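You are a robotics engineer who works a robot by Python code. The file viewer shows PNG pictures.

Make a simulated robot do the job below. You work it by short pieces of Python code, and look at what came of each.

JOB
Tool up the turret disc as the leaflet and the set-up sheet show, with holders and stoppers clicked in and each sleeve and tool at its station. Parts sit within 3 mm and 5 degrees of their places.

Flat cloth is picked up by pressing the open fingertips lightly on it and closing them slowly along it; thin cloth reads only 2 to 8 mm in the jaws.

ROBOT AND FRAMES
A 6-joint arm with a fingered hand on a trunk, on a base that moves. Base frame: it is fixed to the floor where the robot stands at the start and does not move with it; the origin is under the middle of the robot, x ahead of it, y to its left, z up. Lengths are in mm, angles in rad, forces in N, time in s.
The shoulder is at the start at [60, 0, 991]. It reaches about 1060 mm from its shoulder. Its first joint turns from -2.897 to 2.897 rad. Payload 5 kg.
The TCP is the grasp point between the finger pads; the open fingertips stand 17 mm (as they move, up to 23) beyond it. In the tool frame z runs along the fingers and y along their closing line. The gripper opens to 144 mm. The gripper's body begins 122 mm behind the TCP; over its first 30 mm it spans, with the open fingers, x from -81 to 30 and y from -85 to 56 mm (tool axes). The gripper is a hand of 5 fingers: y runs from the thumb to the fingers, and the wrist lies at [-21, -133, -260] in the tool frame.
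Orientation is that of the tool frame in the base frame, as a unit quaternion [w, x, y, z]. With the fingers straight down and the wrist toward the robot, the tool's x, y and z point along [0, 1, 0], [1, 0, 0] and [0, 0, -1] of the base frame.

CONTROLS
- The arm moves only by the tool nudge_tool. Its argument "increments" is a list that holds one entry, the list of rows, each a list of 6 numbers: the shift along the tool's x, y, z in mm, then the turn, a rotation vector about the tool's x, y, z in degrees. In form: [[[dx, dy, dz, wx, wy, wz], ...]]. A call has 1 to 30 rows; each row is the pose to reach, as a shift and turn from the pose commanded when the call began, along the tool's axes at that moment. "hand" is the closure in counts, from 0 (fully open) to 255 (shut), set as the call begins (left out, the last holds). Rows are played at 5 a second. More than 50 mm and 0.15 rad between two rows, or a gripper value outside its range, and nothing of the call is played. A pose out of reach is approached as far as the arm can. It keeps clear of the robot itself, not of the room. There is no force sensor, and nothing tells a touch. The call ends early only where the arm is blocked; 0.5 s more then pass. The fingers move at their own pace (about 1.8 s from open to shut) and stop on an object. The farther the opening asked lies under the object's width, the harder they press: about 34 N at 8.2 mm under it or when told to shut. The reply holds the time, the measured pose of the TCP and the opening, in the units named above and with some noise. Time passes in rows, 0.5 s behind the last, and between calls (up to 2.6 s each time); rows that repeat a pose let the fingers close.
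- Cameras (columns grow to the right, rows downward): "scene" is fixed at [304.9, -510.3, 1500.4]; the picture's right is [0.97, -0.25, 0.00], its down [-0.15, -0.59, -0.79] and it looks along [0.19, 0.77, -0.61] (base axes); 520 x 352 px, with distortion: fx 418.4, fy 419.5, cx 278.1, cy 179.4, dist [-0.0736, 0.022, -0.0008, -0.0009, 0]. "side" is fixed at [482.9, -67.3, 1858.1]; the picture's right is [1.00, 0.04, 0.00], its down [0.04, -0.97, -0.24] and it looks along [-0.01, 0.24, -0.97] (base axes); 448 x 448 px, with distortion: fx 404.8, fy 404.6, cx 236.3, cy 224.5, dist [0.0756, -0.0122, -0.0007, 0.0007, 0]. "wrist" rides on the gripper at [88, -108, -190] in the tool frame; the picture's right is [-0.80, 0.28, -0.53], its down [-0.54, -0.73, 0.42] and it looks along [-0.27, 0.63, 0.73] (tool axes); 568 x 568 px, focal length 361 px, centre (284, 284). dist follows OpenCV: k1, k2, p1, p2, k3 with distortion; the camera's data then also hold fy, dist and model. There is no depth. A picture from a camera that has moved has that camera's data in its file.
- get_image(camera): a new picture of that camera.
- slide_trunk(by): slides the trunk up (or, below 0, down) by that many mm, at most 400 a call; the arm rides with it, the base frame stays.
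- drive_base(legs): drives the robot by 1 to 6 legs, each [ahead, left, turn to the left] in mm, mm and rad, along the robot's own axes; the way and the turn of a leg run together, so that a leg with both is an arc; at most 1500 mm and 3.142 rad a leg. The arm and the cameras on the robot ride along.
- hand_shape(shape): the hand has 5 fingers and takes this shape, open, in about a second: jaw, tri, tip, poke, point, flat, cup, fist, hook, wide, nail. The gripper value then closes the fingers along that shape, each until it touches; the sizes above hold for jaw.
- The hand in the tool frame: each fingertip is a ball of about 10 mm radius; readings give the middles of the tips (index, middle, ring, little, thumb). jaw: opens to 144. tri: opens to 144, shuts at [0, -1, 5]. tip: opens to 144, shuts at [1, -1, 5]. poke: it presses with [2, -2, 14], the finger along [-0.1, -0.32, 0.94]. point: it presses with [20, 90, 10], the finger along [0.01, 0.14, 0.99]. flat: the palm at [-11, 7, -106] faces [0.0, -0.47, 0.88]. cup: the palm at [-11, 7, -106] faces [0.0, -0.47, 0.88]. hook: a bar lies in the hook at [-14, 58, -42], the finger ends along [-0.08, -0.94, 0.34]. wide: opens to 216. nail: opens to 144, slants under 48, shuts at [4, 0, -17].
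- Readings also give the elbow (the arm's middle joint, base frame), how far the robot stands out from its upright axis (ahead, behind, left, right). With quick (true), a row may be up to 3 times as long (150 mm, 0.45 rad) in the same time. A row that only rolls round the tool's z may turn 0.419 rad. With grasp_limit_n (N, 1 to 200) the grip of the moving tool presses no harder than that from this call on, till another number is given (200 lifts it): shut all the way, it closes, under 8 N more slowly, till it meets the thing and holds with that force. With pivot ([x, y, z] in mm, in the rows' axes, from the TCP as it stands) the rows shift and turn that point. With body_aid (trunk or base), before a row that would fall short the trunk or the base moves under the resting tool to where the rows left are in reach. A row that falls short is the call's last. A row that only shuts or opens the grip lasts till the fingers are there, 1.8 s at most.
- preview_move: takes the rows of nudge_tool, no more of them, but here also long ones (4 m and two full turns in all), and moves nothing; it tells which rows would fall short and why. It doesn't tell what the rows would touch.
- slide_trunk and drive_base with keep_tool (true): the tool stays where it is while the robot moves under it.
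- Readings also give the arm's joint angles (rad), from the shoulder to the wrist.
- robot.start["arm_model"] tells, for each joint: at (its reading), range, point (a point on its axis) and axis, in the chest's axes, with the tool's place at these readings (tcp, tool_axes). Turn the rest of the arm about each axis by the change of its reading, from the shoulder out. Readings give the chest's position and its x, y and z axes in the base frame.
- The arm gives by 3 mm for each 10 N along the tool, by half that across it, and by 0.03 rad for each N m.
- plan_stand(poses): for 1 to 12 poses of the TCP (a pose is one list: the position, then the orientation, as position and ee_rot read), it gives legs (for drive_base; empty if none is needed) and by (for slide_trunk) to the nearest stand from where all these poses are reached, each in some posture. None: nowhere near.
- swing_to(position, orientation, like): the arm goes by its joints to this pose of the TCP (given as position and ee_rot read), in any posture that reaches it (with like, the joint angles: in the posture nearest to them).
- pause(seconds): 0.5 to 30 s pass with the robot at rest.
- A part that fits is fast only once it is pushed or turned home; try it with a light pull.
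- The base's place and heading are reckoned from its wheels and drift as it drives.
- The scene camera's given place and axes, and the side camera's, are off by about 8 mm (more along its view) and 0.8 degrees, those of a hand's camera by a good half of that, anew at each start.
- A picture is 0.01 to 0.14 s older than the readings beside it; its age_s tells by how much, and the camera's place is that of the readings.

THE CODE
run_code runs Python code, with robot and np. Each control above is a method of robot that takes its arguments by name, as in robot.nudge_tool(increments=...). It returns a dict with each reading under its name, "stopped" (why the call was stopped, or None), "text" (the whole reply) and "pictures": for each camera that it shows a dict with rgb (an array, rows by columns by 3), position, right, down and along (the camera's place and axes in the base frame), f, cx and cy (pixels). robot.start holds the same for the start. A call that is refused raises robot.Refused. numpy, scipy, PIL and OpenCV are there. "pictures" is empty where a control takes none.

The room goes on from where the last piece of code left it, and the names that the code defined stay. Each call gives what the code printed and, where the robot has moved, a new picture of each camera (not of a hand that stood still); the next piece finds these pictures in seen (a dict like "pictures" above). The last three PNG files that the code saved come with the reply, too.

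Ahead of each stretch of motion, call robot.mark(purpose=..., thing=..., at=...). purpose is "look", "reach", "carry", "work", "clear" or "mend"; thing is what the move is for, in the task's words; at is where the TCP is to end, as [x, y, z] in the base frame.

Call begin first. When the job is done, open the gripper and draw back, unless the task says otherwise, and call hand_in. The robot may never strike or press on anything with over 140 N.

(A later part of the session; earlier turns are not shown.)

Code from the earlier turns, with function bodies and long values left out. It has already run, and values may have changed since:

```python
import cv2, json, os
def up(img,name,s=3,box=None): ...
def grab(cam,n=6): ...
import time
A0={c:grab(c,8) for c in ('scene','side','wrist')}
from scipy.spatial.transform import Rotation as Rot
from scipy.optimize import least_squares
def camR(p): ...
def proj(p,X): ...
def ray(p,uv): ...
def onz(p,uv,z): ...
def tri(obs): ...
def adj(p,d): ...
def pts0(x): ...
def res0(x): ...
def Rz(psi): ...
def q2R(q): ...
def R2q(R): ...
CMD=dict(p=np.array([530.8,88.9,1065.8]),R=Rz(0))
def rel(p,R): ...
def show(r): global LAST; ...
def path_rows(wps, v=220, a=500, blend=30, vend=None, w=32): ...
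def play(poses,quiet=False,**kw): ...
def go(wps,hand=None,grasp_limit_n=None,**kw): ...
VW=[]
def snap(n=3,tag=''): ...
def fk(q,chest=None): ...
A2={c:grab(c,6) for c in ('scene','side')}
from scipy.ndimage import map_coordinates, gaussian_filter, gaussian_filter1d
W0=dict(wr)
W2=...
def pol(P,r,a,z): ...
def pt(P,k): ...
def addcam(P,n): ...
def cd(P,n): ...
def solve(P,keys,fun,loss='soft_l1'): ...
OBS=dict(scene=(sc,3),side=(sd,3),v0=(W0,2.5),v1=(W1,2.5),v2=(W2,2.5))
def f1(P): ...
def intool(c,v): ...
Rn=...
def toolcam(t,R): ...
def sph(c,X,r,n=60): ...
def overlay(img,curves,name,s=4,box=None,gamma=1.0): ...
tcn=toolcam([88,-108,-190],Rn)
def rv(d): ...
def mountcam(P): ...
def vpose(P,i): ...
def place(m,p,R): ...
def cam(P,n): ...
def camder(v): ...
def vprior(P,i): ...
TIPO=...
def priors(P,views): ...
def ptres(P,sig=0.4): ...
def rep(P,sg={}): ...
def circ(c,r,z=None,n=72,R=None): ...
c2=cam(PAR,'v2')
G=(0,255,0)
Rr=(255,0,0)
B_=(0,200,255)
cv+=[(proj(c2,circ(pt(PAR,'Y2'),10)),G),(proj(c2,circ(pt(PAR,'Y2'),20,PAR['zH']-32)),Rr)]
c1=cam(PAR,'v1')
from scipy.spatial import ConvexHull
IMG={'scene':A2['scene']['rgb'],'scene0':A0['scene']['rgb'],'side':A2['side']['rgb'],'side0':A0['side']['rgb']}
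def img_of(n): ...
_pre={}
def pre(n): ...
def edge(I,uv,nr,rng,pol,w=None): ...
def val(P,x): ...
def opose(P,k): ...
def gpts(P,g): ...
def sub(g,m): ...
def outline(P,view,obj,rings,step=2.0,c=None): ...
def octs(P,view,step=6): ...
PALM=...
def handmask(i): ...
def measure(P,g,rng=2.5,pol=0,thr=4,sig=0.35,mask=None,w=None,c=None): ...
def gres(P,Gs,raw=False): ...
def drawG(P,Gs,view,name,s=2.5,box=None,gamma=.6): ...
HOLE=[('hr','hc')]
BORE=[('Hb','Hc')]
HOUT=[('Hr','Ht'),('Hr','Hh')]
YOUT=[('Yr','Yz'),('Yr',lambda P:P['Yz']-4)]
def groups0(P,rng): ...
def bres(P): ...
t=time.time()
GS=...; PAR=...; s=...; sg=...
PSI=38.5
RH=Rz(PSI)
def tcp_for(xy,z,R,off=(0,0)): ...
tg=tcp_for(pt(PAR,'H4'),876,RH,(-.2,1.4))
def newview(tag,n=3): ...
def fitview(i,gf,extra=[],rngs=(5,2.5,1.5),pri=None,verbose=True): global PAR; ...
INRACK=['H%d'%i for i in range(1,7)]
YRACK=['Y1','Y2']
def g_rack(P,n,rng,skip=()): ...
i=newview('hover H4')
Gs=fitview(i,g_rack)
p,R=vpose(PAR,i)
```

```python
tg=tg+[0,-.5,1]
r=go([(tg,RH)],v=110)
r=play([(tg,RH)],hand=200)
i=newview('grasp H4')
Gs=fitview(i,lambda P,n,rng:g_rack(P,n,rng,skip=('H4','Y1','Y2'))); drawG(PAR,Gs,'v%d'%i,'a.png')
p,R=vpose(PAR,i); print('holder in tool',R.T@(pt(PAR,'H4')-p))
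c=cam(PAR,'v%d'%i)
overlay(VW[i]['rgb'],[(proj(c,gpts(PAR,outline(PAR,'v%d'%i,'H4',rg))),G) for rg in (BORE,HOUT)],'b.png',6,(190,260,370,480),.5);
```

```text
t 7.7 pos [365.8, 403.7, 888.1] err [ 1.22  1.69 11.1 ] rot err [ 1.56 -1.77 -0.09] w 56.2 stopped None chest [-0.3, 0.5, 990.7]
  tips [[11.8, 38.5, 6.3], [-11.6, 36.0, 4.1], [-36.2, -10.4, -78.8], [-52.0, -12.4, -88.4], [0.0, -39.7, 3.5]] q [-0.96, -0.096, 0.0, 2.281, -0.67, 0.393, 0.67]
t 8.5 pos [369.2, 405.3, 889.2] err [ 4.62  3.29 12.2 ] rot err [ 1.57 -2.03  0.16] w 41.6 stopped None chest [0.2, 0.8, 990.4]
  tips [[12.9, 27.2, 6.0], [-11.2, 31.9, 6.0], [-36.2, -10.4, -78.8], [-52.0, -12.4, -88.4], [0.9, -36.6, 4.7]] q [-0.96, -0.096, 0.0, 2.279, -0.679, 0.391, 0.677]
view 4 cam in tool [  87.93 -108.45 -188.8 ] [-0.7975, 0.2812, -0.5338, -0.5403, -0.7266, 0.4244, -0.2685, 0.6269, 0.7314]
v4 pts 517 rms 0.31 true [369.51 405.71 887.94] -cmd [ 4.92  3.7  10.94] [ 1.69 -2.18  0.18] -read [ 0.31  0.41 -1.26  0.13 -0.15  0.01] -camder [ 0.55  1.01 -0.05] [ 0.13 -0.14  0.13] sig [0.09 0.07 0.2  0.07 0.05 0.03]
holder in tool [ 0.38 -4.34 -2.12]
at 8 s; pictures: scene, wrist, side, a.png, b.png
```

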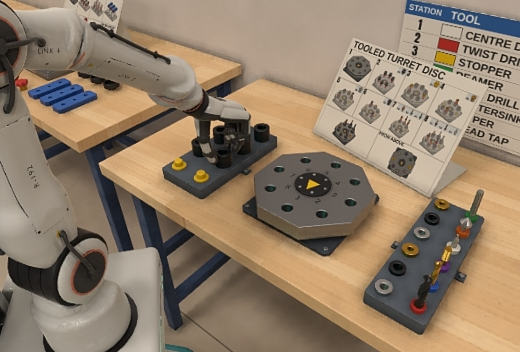

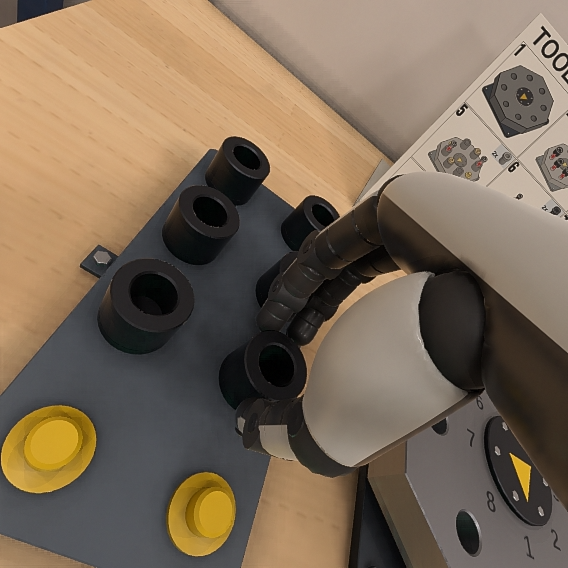

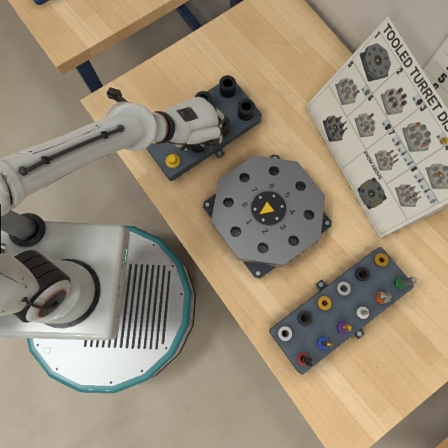

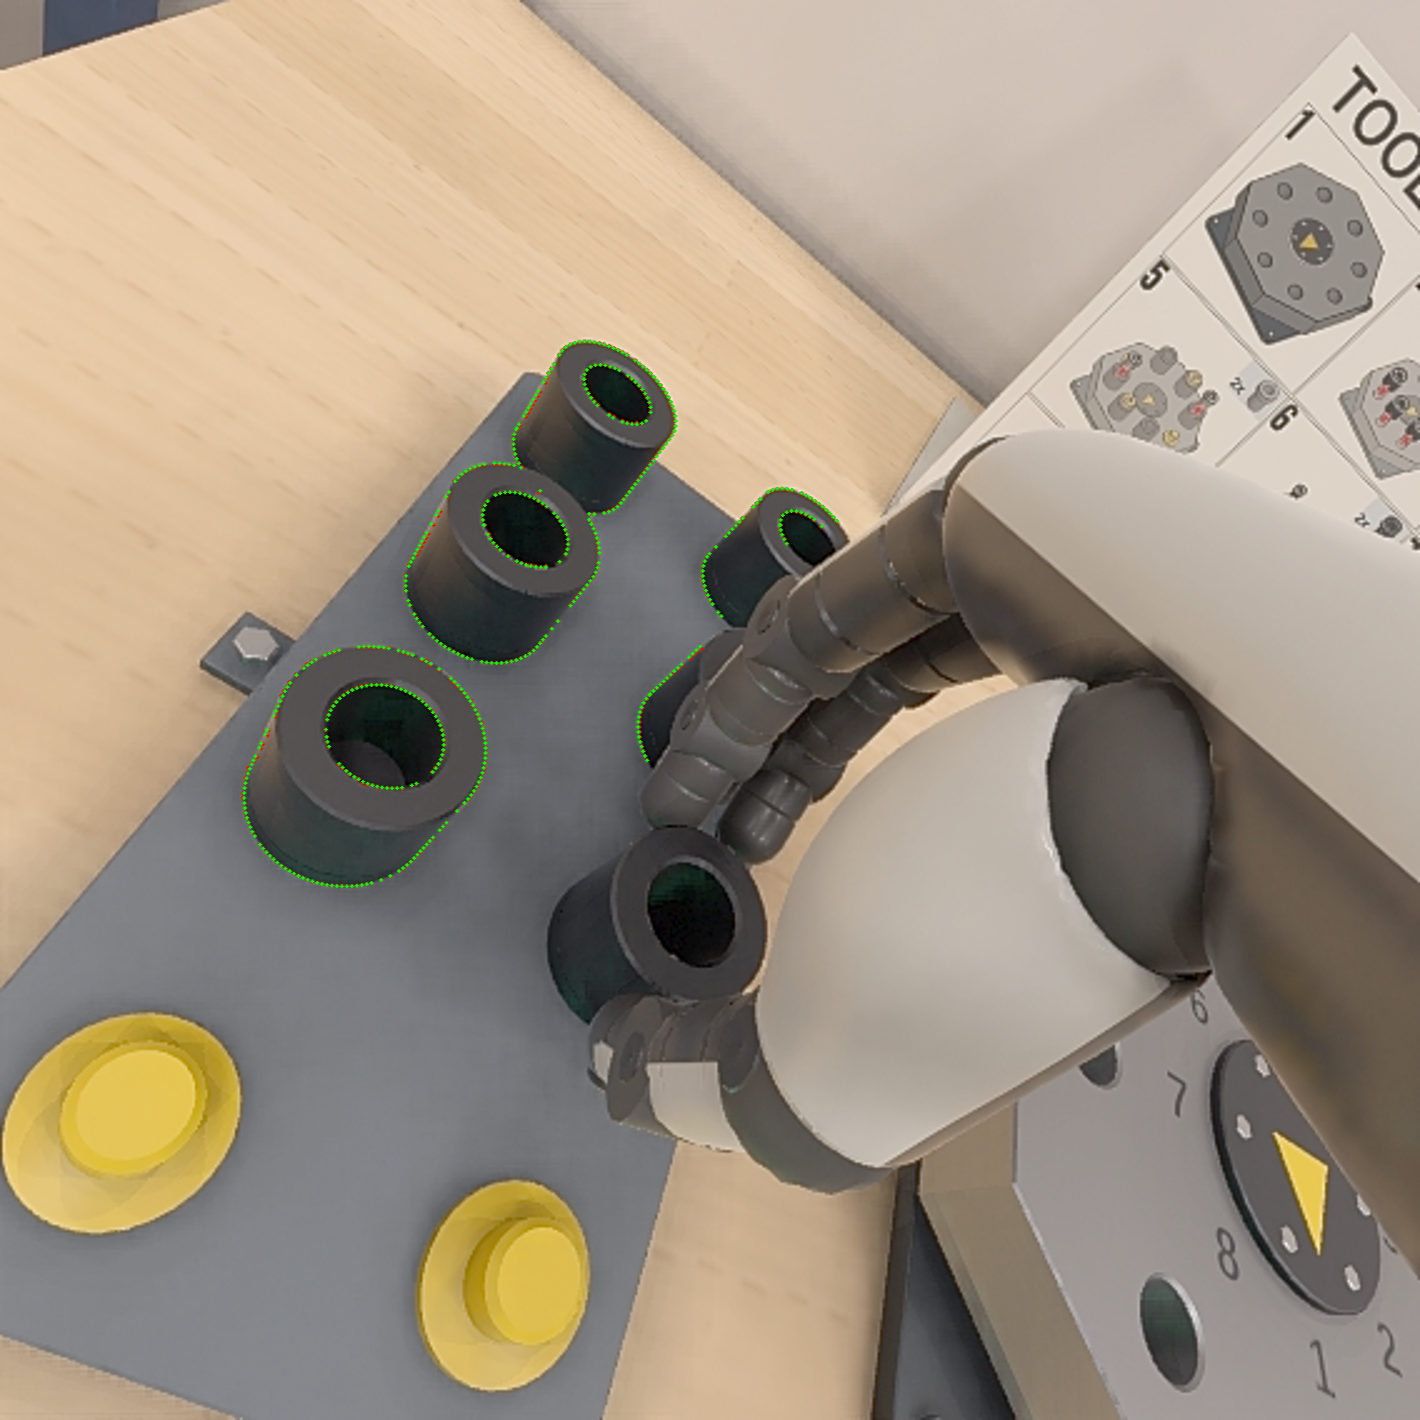

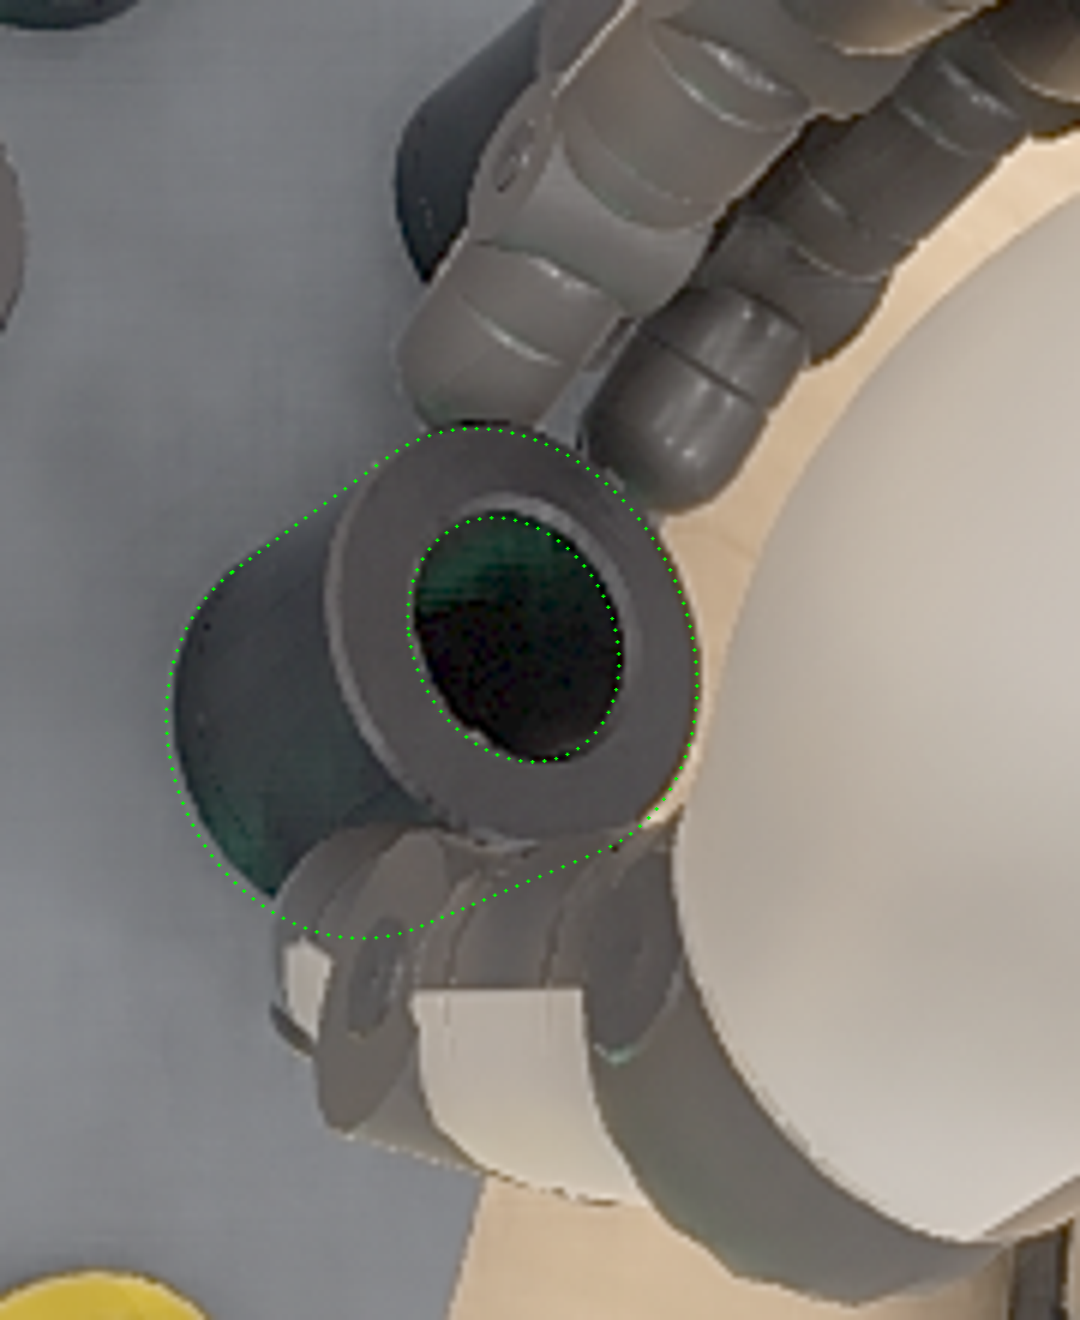

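```python
B1={c:grab(c,6) for c in ('scene','side')}
cs=cam(PAR,'scene'); p,R=vpose(PAR,4)
tipsW=p+VW[4]['tips']@R.T
overlay(B1['scene']['rgb'],[(proj(cs,tipsW),Rr)]+[(proj(cs,circ(pt(PAR,k),22.5,n=24)),G) for k in('H4','H5')],'a.png',12,(170,80,290,190),.55)
overlay(A2['scene']['rgb'],[],'b.png',12,(190,70,300,170),.55)
print(fk(VW[4]['q']),VW[4]['tcp'],CMD)
print('H5 in tool',R.T@(pt(PAR,'H5')-p))
```

```text
(array([368.64, 404.97, 890.71]), array([[-0.62,  0.78,  0.04],
       [ 0.78,  0.62,  0.03],
       [-0.  ,  0.05, -1.  ]])) [369.2 405.3 889.2] {'p': array([364.58, 402.01, 877.  ]), 'R': array([[-0.62,  0.78,  0.  ],
       [ 0.78,  0.62,  0.  ],
       [ 0.  ,  0.  , -1.  ]])}
H5 in tool [ 0.06 75.39  1.72]
at 8 s; pictures: a.png, b.png
```

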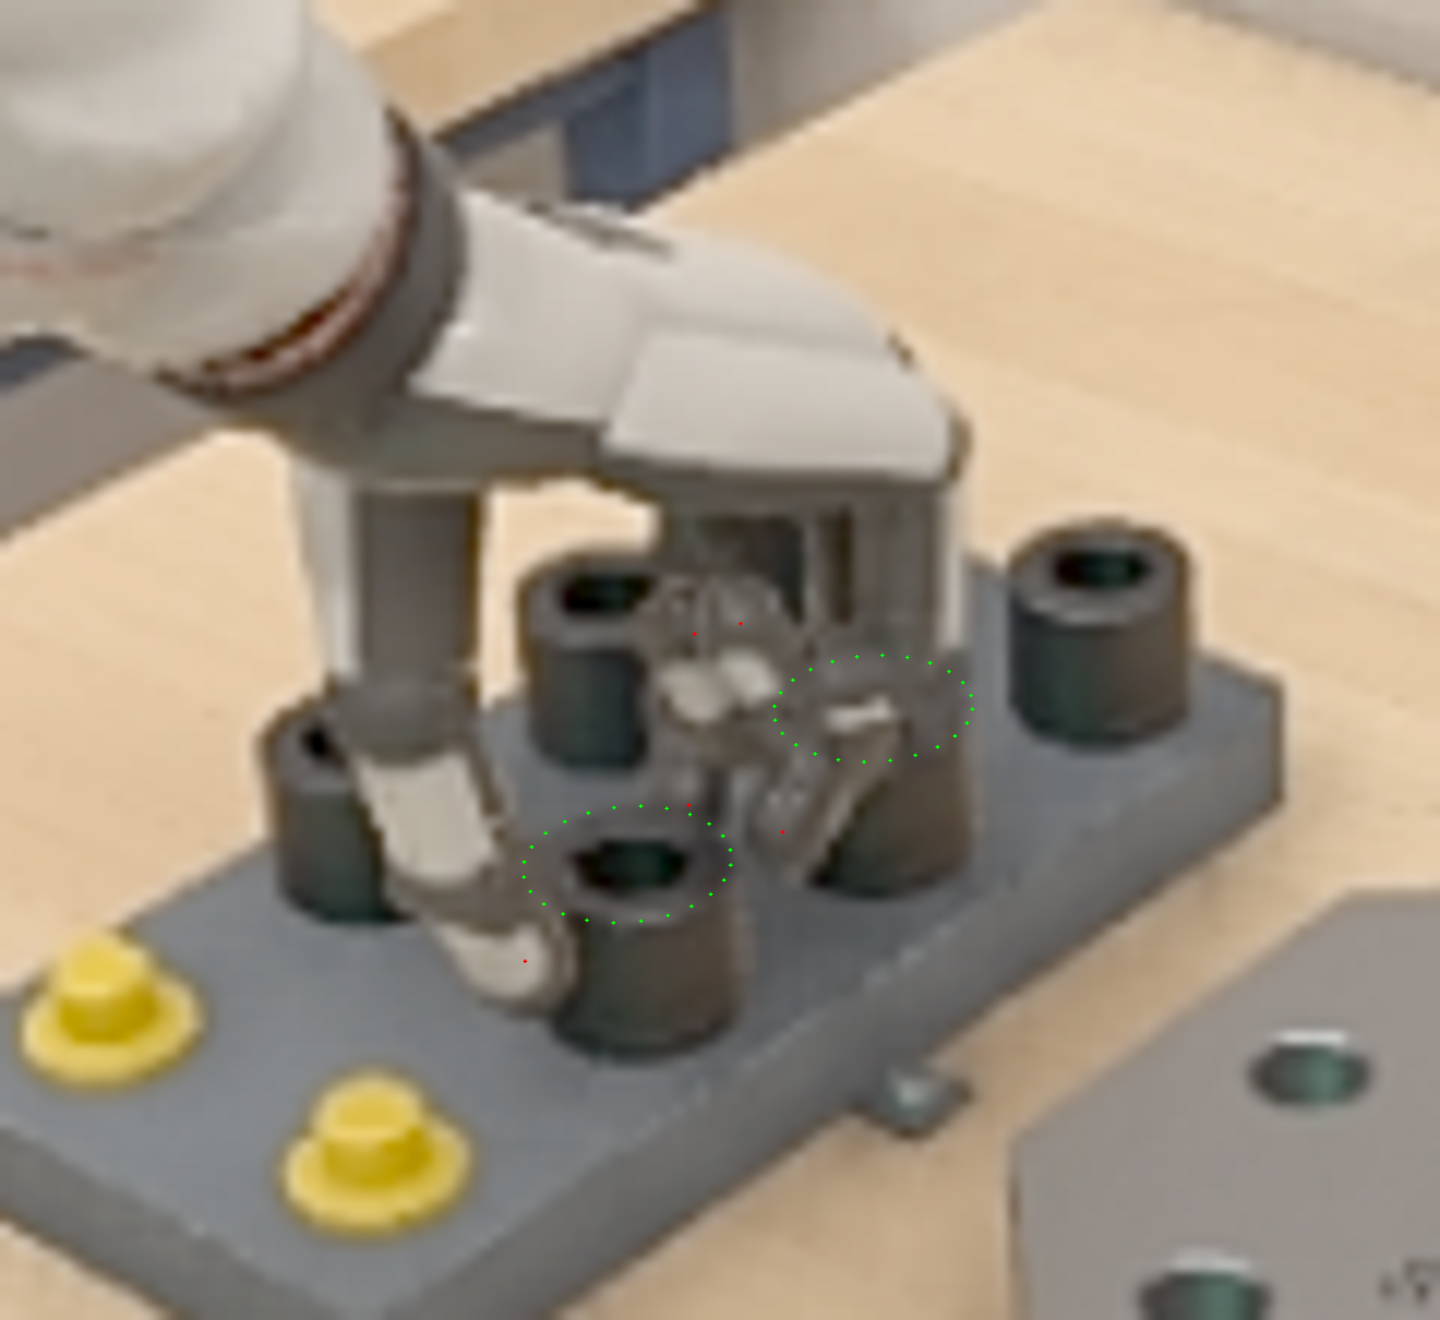

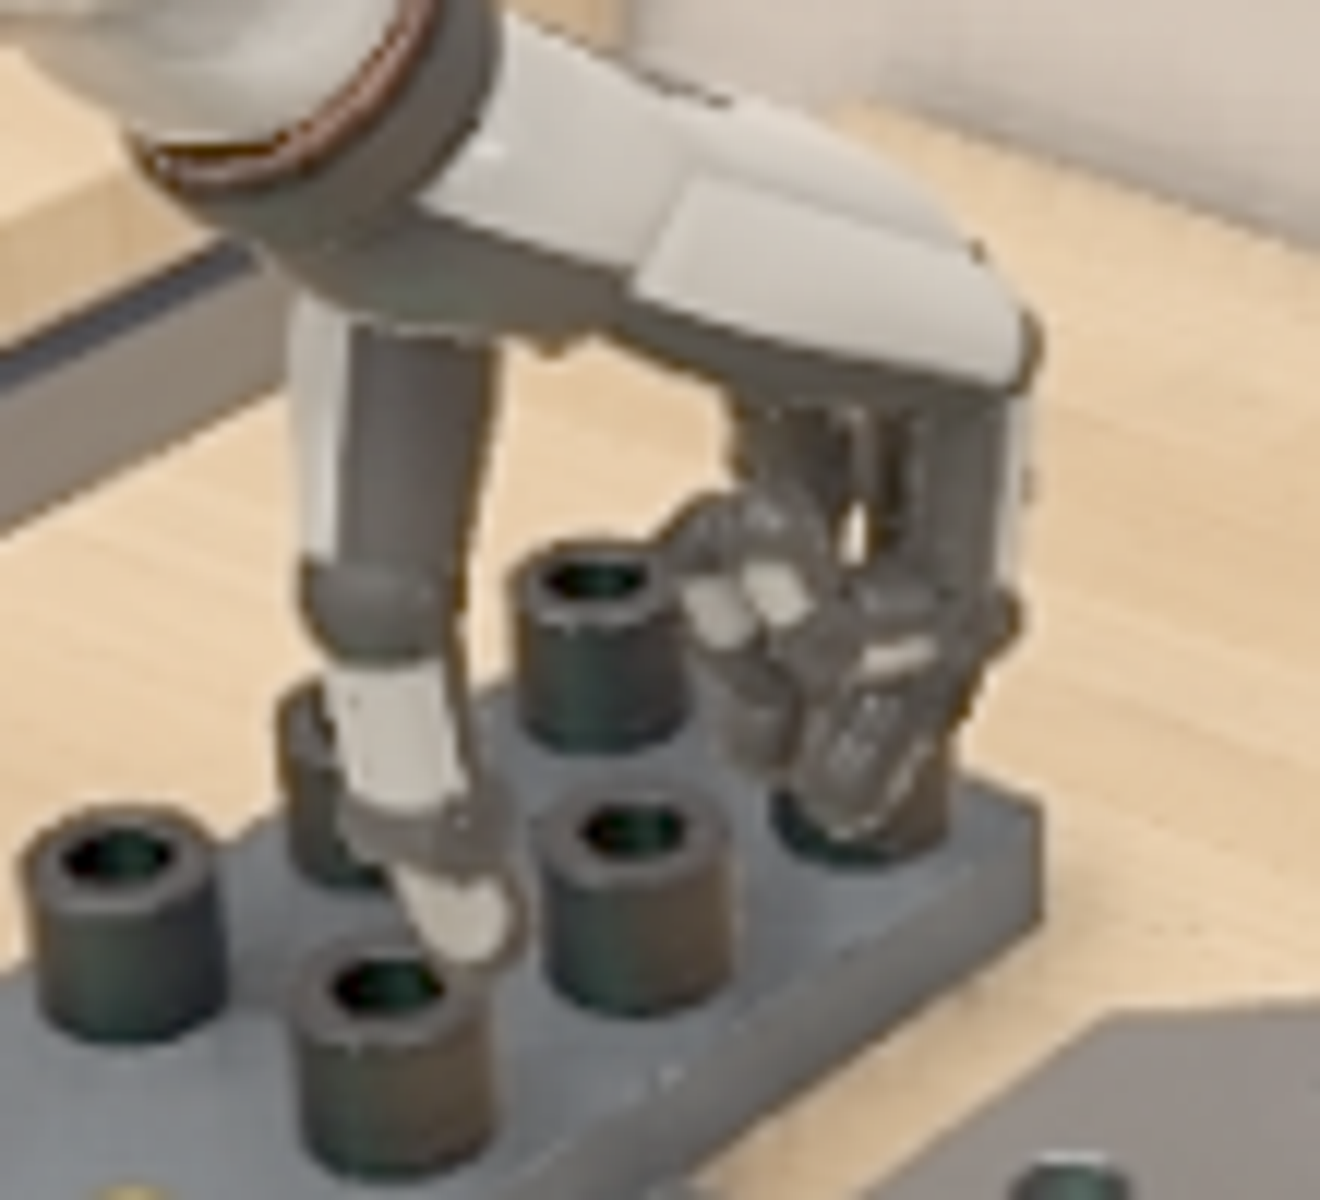

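```python
mc=mountcam(PAR)
def onx(uv,x):
    d=ray(mc,np.array(uv)); t=(x-mc['position'][0])/d[:,0]; return mc['position']+d*t[:,None]
print('w41',onx([(275.5,286.3),(307,246)],21)); print('w56',onx([(703/2.5,690/2.5),(777/2.5,600/2.5)],21)); print('w64',onx([(712/2.5,672/2.5),(787/2.5,583/2.5)],21))
print('thumb',onx([(630/2.5,1052/2.5),(737/2.5,1042/2.5)],12))
overlay(VW[4]['rgb'],[],'a.png',7,(230,170,420,380),.5)
def ik(p,R,q0):
    idx=[0,1,3,4,5,6]
    def f(x):
        q=np.zeros(7);q[idx]=x; pp,RR=fk(q); return np.r_[pp-p,200*Rot.from_matrix(RR@R.T).as_rotvec()]
    s=least_squares(f,np.array(q0)[idx]); q=np.zeros(7);q[idx]=s.x; return q,round(s.cost,2),np.linalg.svd(s.jac)[1][-1]
print(ik(CMD['p'],RH,VW[3]['q']), ik(VW[3]['cmd']['p'],RH,VW[3]['q']))
print(robot.preview_move(increments=[[[0,0,0,0,0,0]]])['text'])
```

```text
w41 [[ 21.    45.99  -4.1 ]
 [ 21.    65.27 -33.32]]
w56 [[ 21.    53.87  -7.25]
 [ 21.    69.17 -36.04]]
w64 [[ 21.    59.98  -8.74]
 [ 21.    74.   -38.64]]
thumb [[ 12.   -47.61 -20.7 ]
 [ 12.   -52.2  -60.95]]
(array([-0.95, -0.07,  0.  ,  2.27, -0.61,  0.41,  0.6 ]), np.float64(0.0), np.float64(31.582333132378917)) (array([-0.96, -0.12,  0.  ,  2.21, -0.53,  0.53,  0.45]), np.float64(0.0), np.float64(39.50340908869391))
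every row is in reach
fingertips at the last pose, as now bent (base frame): [[378.0, 428.0, 870.0], [397.0, 412.0, 870.0], [379.0, 367.0, 955.0], [388.0, 354.0, 964.0], [336.0, 379.0, 871.0]]
at 8 s; pictures: scene, wrist, side, a.png
```

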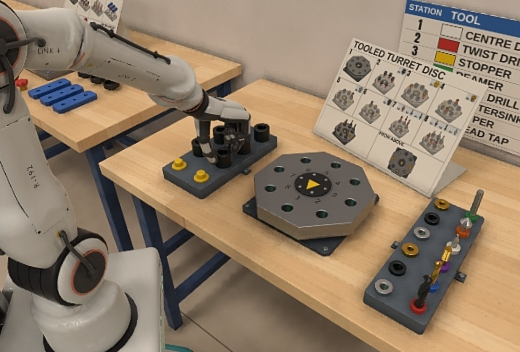

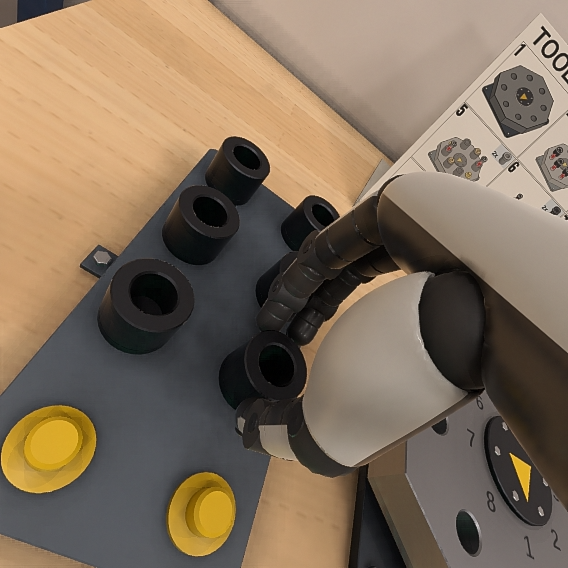

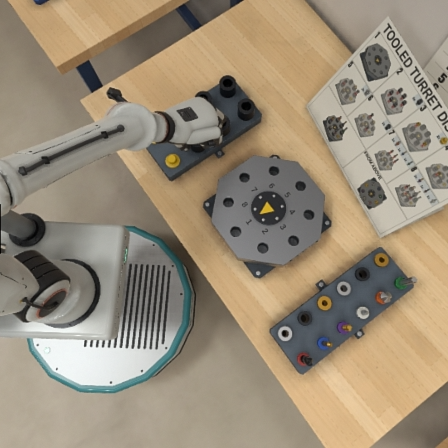

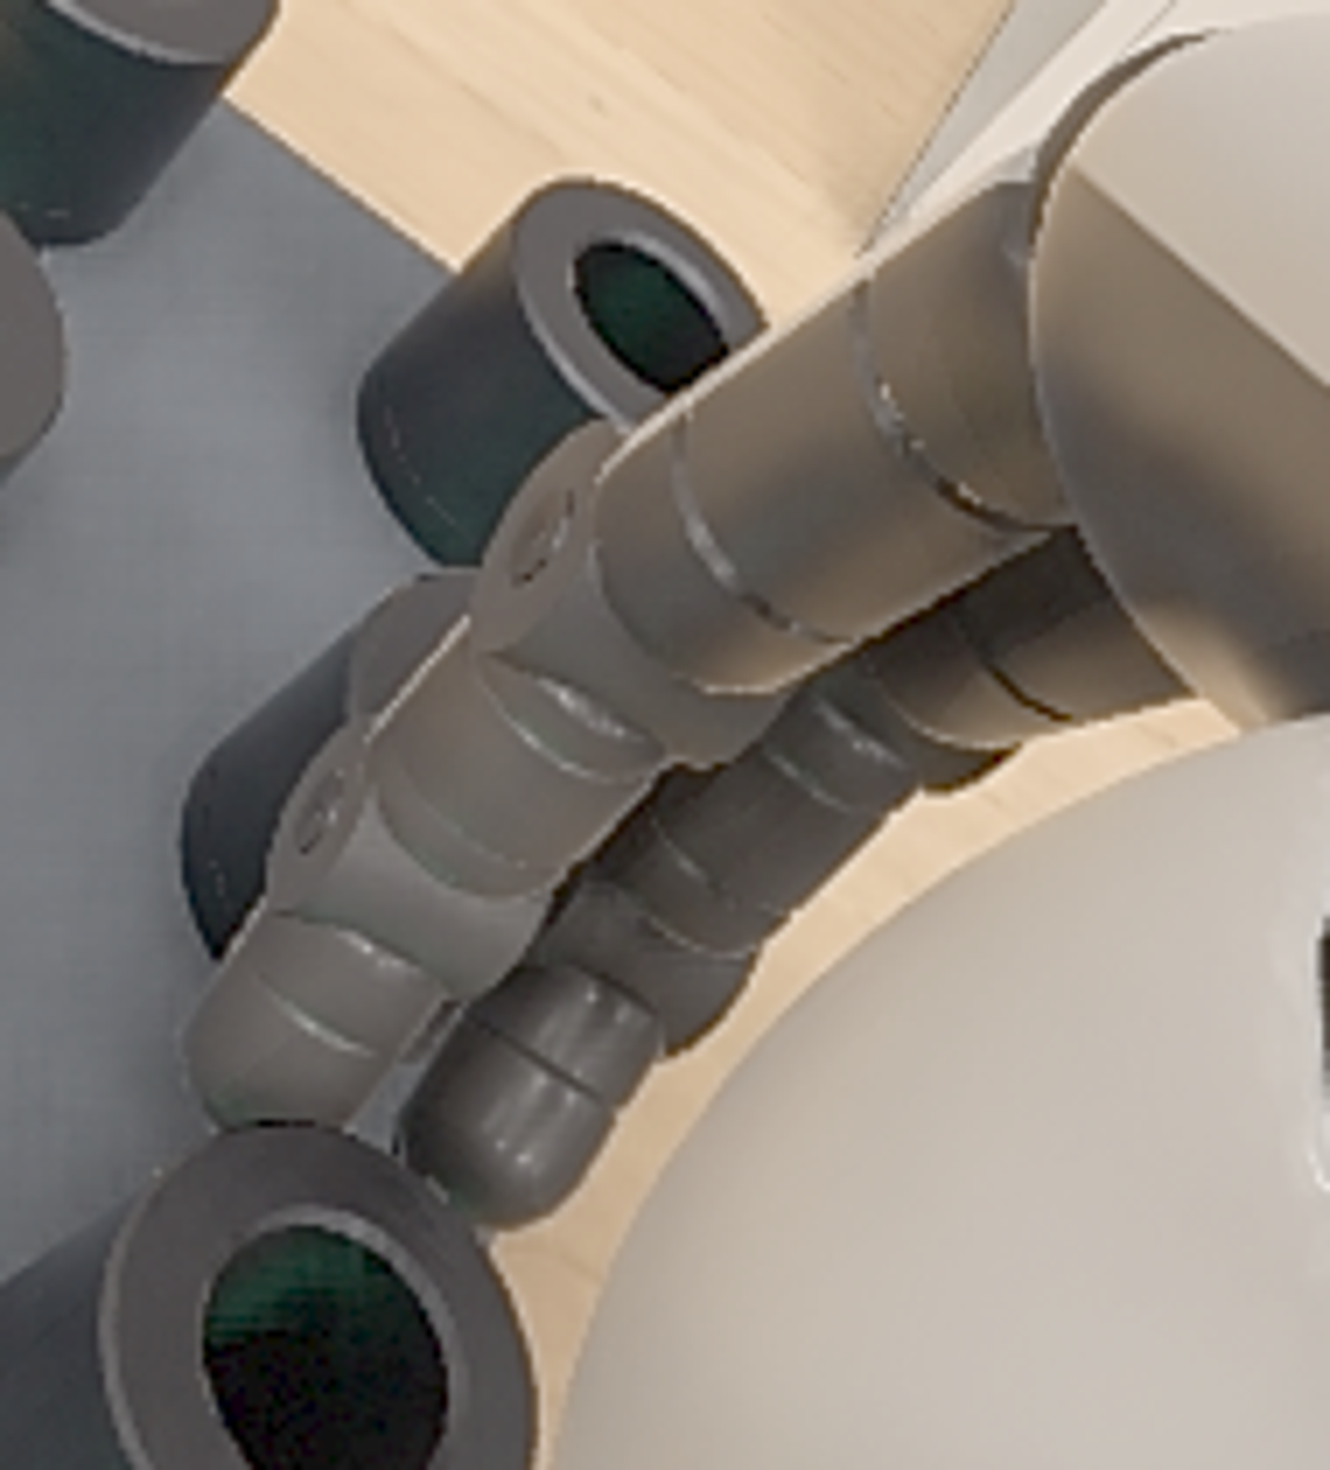

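```python
def handcaps(w,shape='tri'):
    a=w/2+10; C=[]
    ch=lambda pts:[(np.array(pts[i][:3],float),np.array(pts[i+1][:3],float),max(pts[i][3],pts[i+1][3]) if i else pts[0][3]+.5) for i in range(len(pts)-1)]
    xi=12.3 if shape=='tri' else 1
    C+=ch([(xi,a,5.5,9.5),(xi,a+18,-6,10.5),(xi+1,57+a*.37,-35,11.5),(12,45,-90,12)])
    if shape=='tri': C+=ch([(-12.7,a,5.5,9.5),(-12.7,a+22,-4,10.5),(-13,65+a*.37,-33,11.5),(-13,48,-90,12)])
    else: C+=ch([(-14,-10,-76,10),(-14,-8,-50,11),(-14,24,-36,12),(-14,48,-90,12)])
    C+=ch([(0,-a-1,4,11.5),(0,-a-12,-21,12.5),(0,-42-a*.35,-61,14),(0,-60,-130,17)])
    C+=ch([(-36,-10,-78,10),(-37,-8,-52,11),(-38,22,-40,12),(-38,45,-90,12)])
    C+=ch([(-52,-12,-86,10),(-56,-10,-62,11),(-60,16,-50,12),(-64,40,-98,12)])
    P=[];Rr_=[]
    for A,B,r in C:
        for t in np.linspace(0,1,8): P.append(A+(B-A)*t);Rr_.append(r)
    for x in np.linspace(-70,22,6):
        for y in np.linspace(-50,40,6): P.append([x,y,-118+(y-7)*.53]);Rr_.append(12)
    return np.array(P),np.array(Rr_)
def clear(p,R,w,obst,shape='tri'):
    P,r=handcaps(w,shape); X=p+P@R.T; best=(999,'')
    for nm,(x,y,rad,zt) in obst.items():
        dr=np.hypot(X[:,0]-x,X[:,1]-y)-rad; dz=X[:,2]-zt
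        d=(np.where((dr>0)&(dz>0),np.hypot(dr,dz),np.maximum(dr,dz))-r).min()
        if d<best[0]: best=(round(float(d),1),nm)
    return best
def obst_rack(skip=()):
    o={k:(*pt(PAR,k)[:2],22.6,PAR['zH']) for k in INRACK if k not in skip}
    o.update({k:(*pt(PAR,k)[:2],11,873) for k in YRACK if k not in skip}); return o
print('check',clear(*vpose(PAR,4),43,obst_rack(('H4',))))
for k in ('H4','H5','H6','H1','H3'):
    for psi in (-6.5,83.5):
        p=tcp_for(pt(PAR,k),877,Rz(psi),(0,1)); print(k,psi,clear(p,Rz(psi),56,obst_rack((k,))),ik(p,Rz(psi),VW[3]['q']))
for k in ('h2','h4','h6','h8'):
    for psi in (-6.5,20,38.5,60,83.5):
        p=tcp_for(pt(PAR,k),905,Rz(psi),(0,1)); print(k,psi,ik(p,Rz(psi),VW[1]['q']))
```

```text
check (-6.0, 'H5')
H4 -6.5 (9.9, 'H5') (array([-1.17,  0.1 ,  0.  ,  2.08, -1.1 ,  1.09,  1.47]), np.float64(0.0), np.float64(80.9391355397098))
H4 83.5 (9.8, 'H5') (array([-0.71,  0.04,  0.  ,  2.15,  0.62,  0.7 , -1.53]), np.float64(0.0), np.float64(54.61998171596845))
H5 -6.5 (10.0, 'H6') (array([-1.09,  0.28,  0.  ,  1.85, -1.07,  1.08,  1.38]), np.float64(0.0), np.float64(76.69476362960111))
H5 83.5 (9.8, 'H6') (array([-0.7 ,  0.25,  0.  ,  1.89,  0.56,  0.75, -1.49]), np.float64(0.0), np.float64(58.52303500452993))
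H6 -6.5 (21.2, 'H5') (array([-1.03,  0.47,  0.  ,  1.58, -1.04,  1.11,  1.25]), np.float64(0.0), np.float64(71.47855243247241))
H6 83.5 (12.7, 'H3') (array([-0.7 ,  0.45,  0.  ,  1.6 ,  0.47,  0.83, -1.42]), np.float64(0.0), np.float64(62.88718844050774))
H1 -6.5 (9.9, 'H2') (array([-1.32,  0.21,  0.  ,  1.94, -1.1 ,  1.22,  1.51]), np.float64(0.0), np.float64(84.06845067955788))
H1 83.5 (9.6, 'H2') (array([-0.91,  0.07,  0.  ,  2.11,  0.58,  0.57, -1.26]), np.float64(0.0), np.float64(44.83578076565178))
H3 -6.5 (12.2, 'H6') (array([-1.16,  0.56,  0.  ,  1.43, -1.07,  1.25,  1.27]), np.float64(0.0), np.float64(68.92962488633438))
H3 83.5 (21.1, 'H2') (array([-0.84,  0.47,  0.  ,  1.57,  0.43,  0.74, -1.22]), np.float64(0.0), np.float64(57.9322944784088))
h2 -6.5 (array([-0.33, -0.11,  0.  ,  2.23, -0.72,  0.57,  0.74]), np.float64(0.0), np.float64(42.82898320278798))
h2 20 (array([-0.16, -0.1 ,  0.  ,  2.23,  0.18,  0.46, -0.55]), np.float64(0.0), np.float64(34.27734276313651))
h2 38.5 (array([-0.06, -0.04,  0.  ,  2.16,  0.51,  0.67, -1.28]), np.float64(0.0), np.float64(51.201001682373224))
h2 60 (array([ 0.01,  0.08,  0.  ,  2.03,  0.51,  0.98, -1.79]), np.float64(0.0), np.float64(76.00218052609067))
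h2 83.5 (array([ 0.02,  0.22,  0.  ,  1.86,  0.35,  1.32, -2.2 ]), np.float64(0.0), np.float64(90.29355118493817))
h4 -6.5 (array([-0.42,  0.26,  0.  ,  1.8 , -0.76,  0.68,  0.77]), np.float64(0.0), np.float64(53.47837584455434))
h4 20 (array([-0.3 ,  0.25,  0.  ,  1.82, -0.06,  0.5 , -0.23]), np.float64(0.0), np.float64(41.42471001323119))
h4 38.5 (array([-0.22,  0.29,  0.  ,  1.76,  0.35,  0.65, -0.99]), np.float64(0.0), np.float64(51.76596675673167))
h4 60 (array([-0.16,  0.39,  0.  ,  1.62,  0.44,  0.96, -1.55]), np.float64(0.0), np.float64(70.53390126789603))
h4 83.5 (array([-0.13,  0.54,  0.  ,  1.4 ,  0.32,  1.34, -1.99]), np.float64(0.0), np.float64(73.18895968433638))
h6 -6.5 (array([-0.71,  0.22,  0.  ,  1.85, -0.94,  0.85,  1.07]), np.float64(0.0), np.float64(64.65727443461442))
h6 20 (array([-0.59,  0.16,  0.  ,  1.93, -0.47,  0.51,  0.37]), np.float64(0.0), np.float64(41.228812332919716))
h6 38.5 (array([-0.5 ,  0.18,  0.  ,  1.91,  0.13,  0.5 , -0.5 ]), np.float64(0.0), np.float64(40.221256165702655))
h6 60 (array([-0.41,  0.25,  0.  ,  1.82,  0.46,  0.74, -1.27]), np.float64(0.0), np.float64(57.92210856934712))
h6 83.5 (array([-0.36,  0.37,  0.  ,  1.65,  0.43,  1.1 , -1.79]), np.float64(0.0), np.float64(77.37013290641025))
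h8 -6.5 (array([-0.73, -0.17,  0.  ,  2.29, -0.98,  0.82,  1.14]), np.float64(0.0), np.float64(61.188460149279535))
h8 20 (array([-0.55, -0.23,  0.  ,  2.35, -0.43,  0.47,  0.33]), np.float64(0.0), np.float64(33.654638268765886))
h8 38.5 (array([-0.42, -0.21,  0.  ,  2.33,  0.25,  0.48, -0.67]), np.float64(0.0), np.float64(34.64793217921809))
h8 60 (array([-0.31, -0.12,  0.  ,  2.25,  0.54,  0.75, -1.45]), np.float64(0.0), np.float64(56.53378623191925))
h8 83.5 (array([-0.25,  0.02,  0.  ,  2.1 ,  0.48,  1.09, -1.95]), np.float64(0.0), np.float64(83.52054688030795))
at 8 s; pictures: none, as the robot has not moved
```

```python
PSI=-6.5; RH=Rz(PSI)
tg=tcp_for(pt(PAR,'H4'),878,RH,(-.2,1.0)); print(tg)
robot.mark(purpose='mend',thing='first holder',at=[float(x) for x in tg])
ps=path_rows([([364.6,402.3,908],Rz(38.5),90),(tg+[0,0,30],RH,220),(tg,RH,90)],blend=12,w=36)
print([(round(p[2]),clear(p,R,56,obst_rack(('H4',)))) for p,R in ps])
r=play(ps,hand=154)
i=newview('around H4')
Gs=fitview(i,lambda P,n,rng:g_rack(P,n,rng,skip=('Y1','Y2'))); drawG(PAR,Gs,'v%d'%i,'a.png')
p,R=vpose(PAR,i); print('holder in tool',R.T@(pt(PAR,'H4')-p))
```

```text
[364.83 403.54 878.  ]
[(886, (-9.1, 'H5')), (904, (6.4, 'H5')), (908, (11.6, 'H5')), (908, (10.9, 'H5')), (908, (10.9, 'H5')), (908, (11.6, 'H5')), (908, (13.2, 'H5')), (908, (15.7, 'H5')), (905, (16.6, 'H5')), (887, (10.0, 'H5')), (878, (9.7, 'H5'))]
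t 11.0 pos [365.1, 403.9, 876.5] err [ 0.27  0.36 -1.5 ] rot err [-0.01 -0.16  0.18] w 58.0 stopped None chest [-0.9, 1.3, 990.1]
  tips [[11.7, 37.6, 5.5], [-12.1, 39.1, 6.7], [-36.2, -10.4, -78.8], [-52.0, -12.4, -88.4], [1.0, -40.0, 4.1]] q [-1.168, 0.091, 0.0, 2.089, -1.101, 1.086, 1.477]
view 5 cam in tool [  87.99 -108.22 -189.29] [-0.7964, 0.2845, -0.5336, -0.5431, -0.7247, 0.4241, -0.2661, 0.6275, 0.7317]
v5 pts 971 rms 0.34 true [365.65 403.67 875.11] -cmd [ 0.81  0.13 -2.89] [ 0.18 -0.42  0.3 ] -read [ 0.55 -0.23 -1.39  0.19 -0.26  0.12] -camder [ 0.67 -0.41 -0.64] [ 0.19 -0.28  0.02] sig [0.05 0.02 0.1  0.03 0.03 0.02]
holder in tool [ -0.37   0.31 -14.74]
at 11 s; pictures: scene, wrist, side, a.png
```

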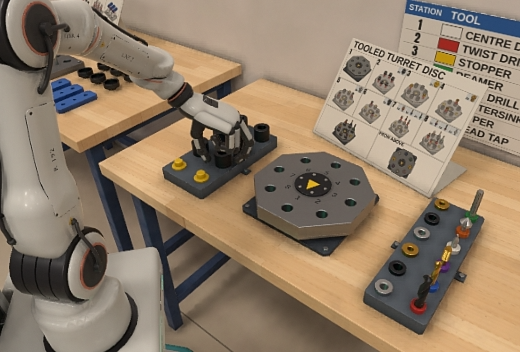

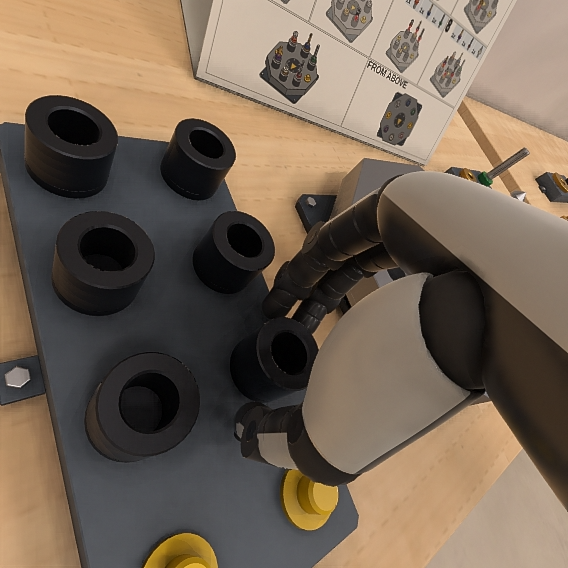

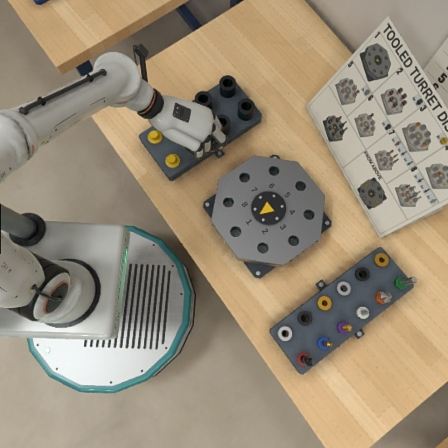

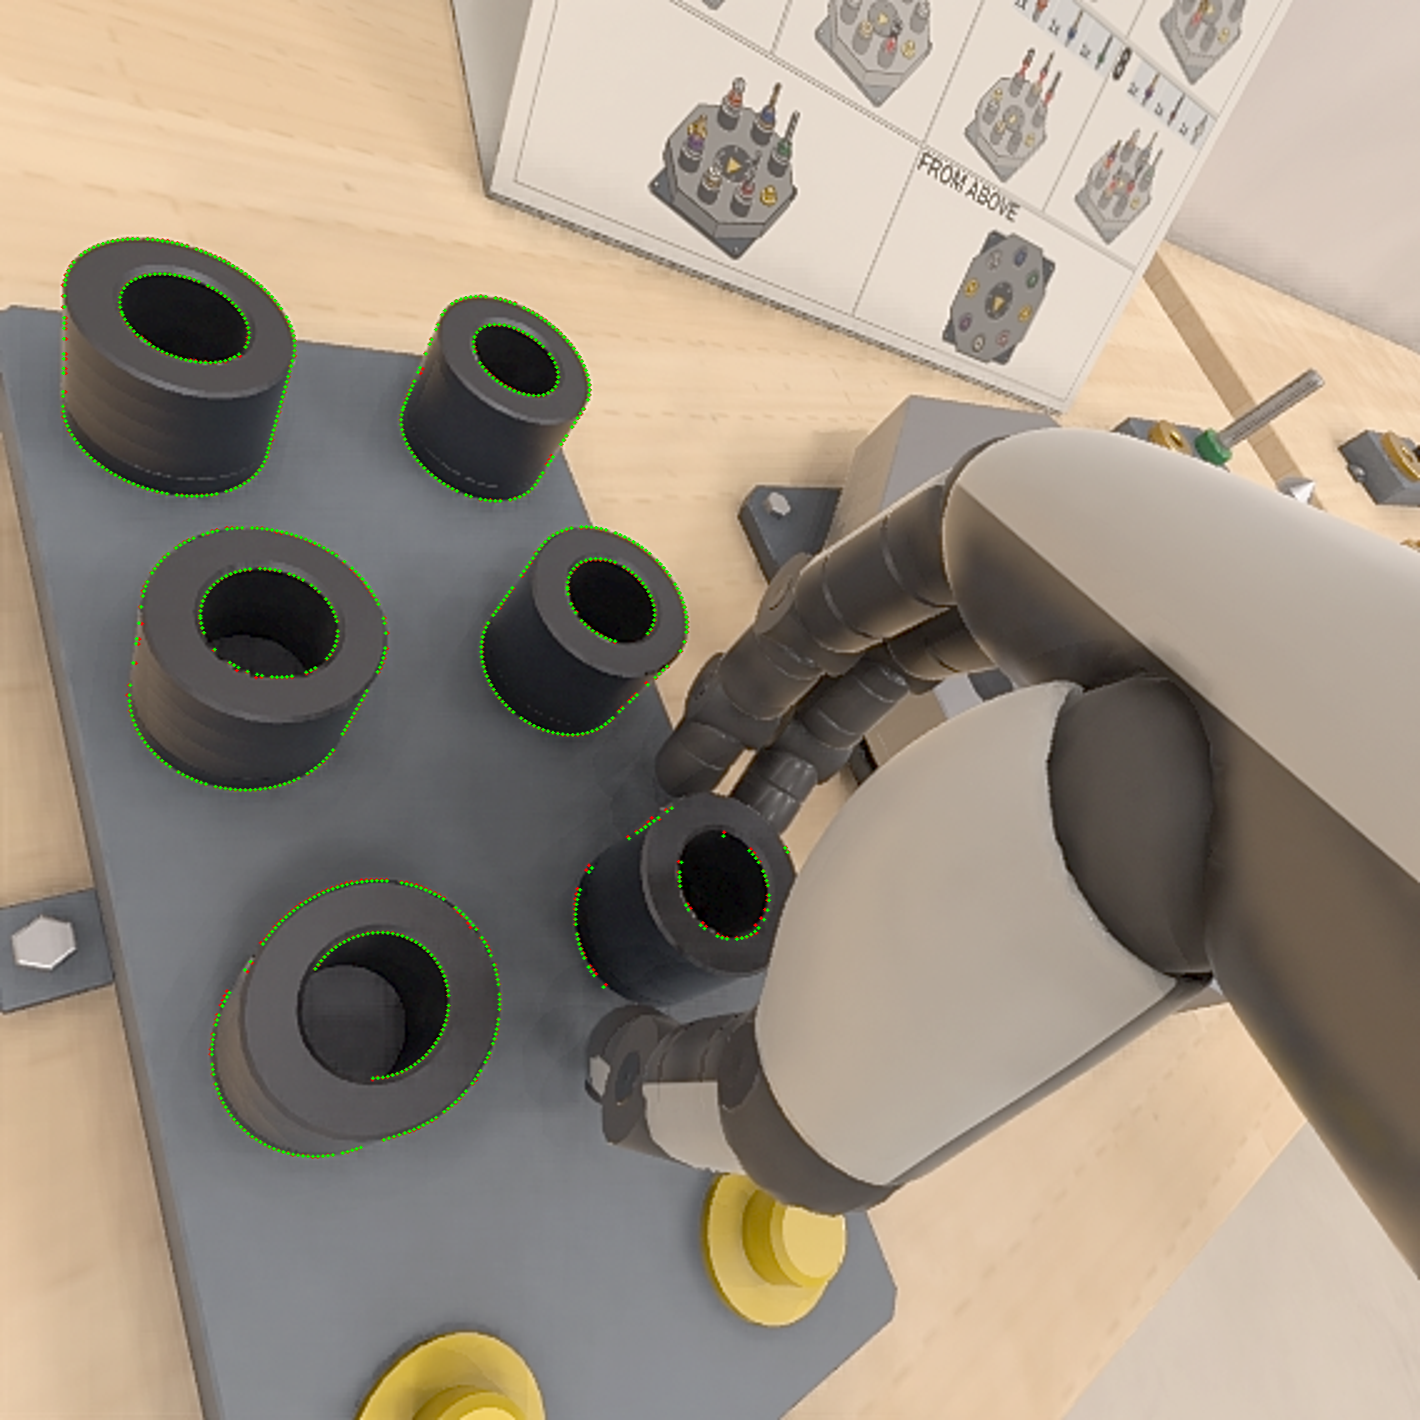

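```python
robot.mark(purpose='reach',thing='first holder',at=[float(x) for x in tg])
r=play([(tg,RH)],hand=200)
i=newview('grasp H4')
Gs=fitview(i,lambda P,n,rng:g_rack(P,n,rng,skip=('H4','Y1','Y2')))
p,R=vpose(PAR,i); print('holder in tool',R.T@(pt(PAR,'H4')-p))
c=cam(PAR,'v%d'%i)
overlay(VW[i]['rgb'],[(proj(c,gpts(PAR,outline(PAR,'v%d'%i,'H4',rg))),G) for rg in (BORE,HOUT)],'b.png',6,(190,260,370,480),.5);
def obst_disc(st,h=37,rad=22.6):
    return {'st%d'%k:(*pt(PAR,'h%d'%k)[:2],rad,PAR['dz']+h) for k in st}
ALL=[1,2,4,5,6,8]
for k in ALL:
    print(k,[(psi,clear(tcp_for(pt(PAR,'h%d'%k),904,Rz(psi),(0,1)),Rz(psi),56,obst_disc([j for j in ALL if j!=k]))) for psi in (-30,-18,-6.5,5,16,27,38)])
```

```text
t 12.2 pos [364.9, 403.8, 876.6] err [ 0.07  0.26 -1.4 ] rot err [ 0.07 -0.25  0.18] w 38.7 stopped None chest [-1.0, 1.2, 990.1]
  tips [[13.0, 27.1, 4.7], [-12.1, 29.3, 5.0], [-34.7, -8.9, -87.1], [-50.3, -9.1, -95.3], [-0.4, -29.8, 3.0]] q [-1.168, 0.089, 0.0, 2.091, -1.101, 1.084, 1.478]
view 6 cam in tool [  88.16 -108.05 -189.41] [-0.7958, 0.2856, -0.534, -0.5439, -0.7249, 0.4228, -0.2663, 0.6269, 0.7322]
v6 pts 898 rms 0.27 true [365.46 403.66 875.3 ] -cmd [ 0.63  0.12 -2.7 ] [ 0.19 -0.46  0.35] -read [ 0.56 -0.14 -1.3   0.12 -0.22  0.18] -camder [ 0.67 -0.39 -0.63] [ 0.17 -0.31  0.04] sig [0.05 0.02 0.11 0.04 0.03 0.02]
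holder in tool [ -0.33   0.5  -14.55]
1 [(-30, (-13.4, 'st2')), (-18, (-17.5, 'st2')), (-6.5, (-13.9, 'st2')), (5, (-3.1, 'st2')), (16, (8.7, 'st2')), (27, (16.7, 'st2')), (38, (16.8, 'st2'))]
2 [(-30, (-5.8, 'st1')), (-18, (-4.1, 'st1')), (-6.5, (1.7, 'st1')), (5, (10.3, 'st1')), (16, (19.6, 'st1')), (27, (29.2, 'st1')), (38, (37.1, 'st4'))]
4 [(-30, (18.7, 'st5')), (-18, (29.2, 'st5')), (-6.5, (38.4, 'st5')), (5, (46.2, 'st5')), (16, (42.9, 'st5')), (27, (35.5, 'st5')), (38, (28.1, 'st5'))]
5 [(-30, (-5.8, 'st6')), (-18, (-4.1, 'st6')), (-6.5, (1.7, 'st6')), (5, (10.3, 'st6')), (16, (19.6, 'st6')), (27, (25.7, 'st4')), (38, (29.4, 'st4'))]
6 [(-30, (-13.4, 'st5')), (-18, (-17.5, 'st5')), (-6.5, (-13.9, 'st5')), (5, (-3.1, 'st5')), (16, (8.7, 'st5')), (27, (16.7, 'st5')), (38, (16.8, 'st5'))]
8 [(-30, (7.6, 'st1')), (-18, (16.7, 'st1')), (-6.5, (16.8, 'st1')), (5, (18.7, 'st1')), (16, (22.4, 'st1')), (27, (25.7, 'st1')), (38, (29.4, 'st1'))]
at 12 s; pictures: scene, wrist, side, b.png
```

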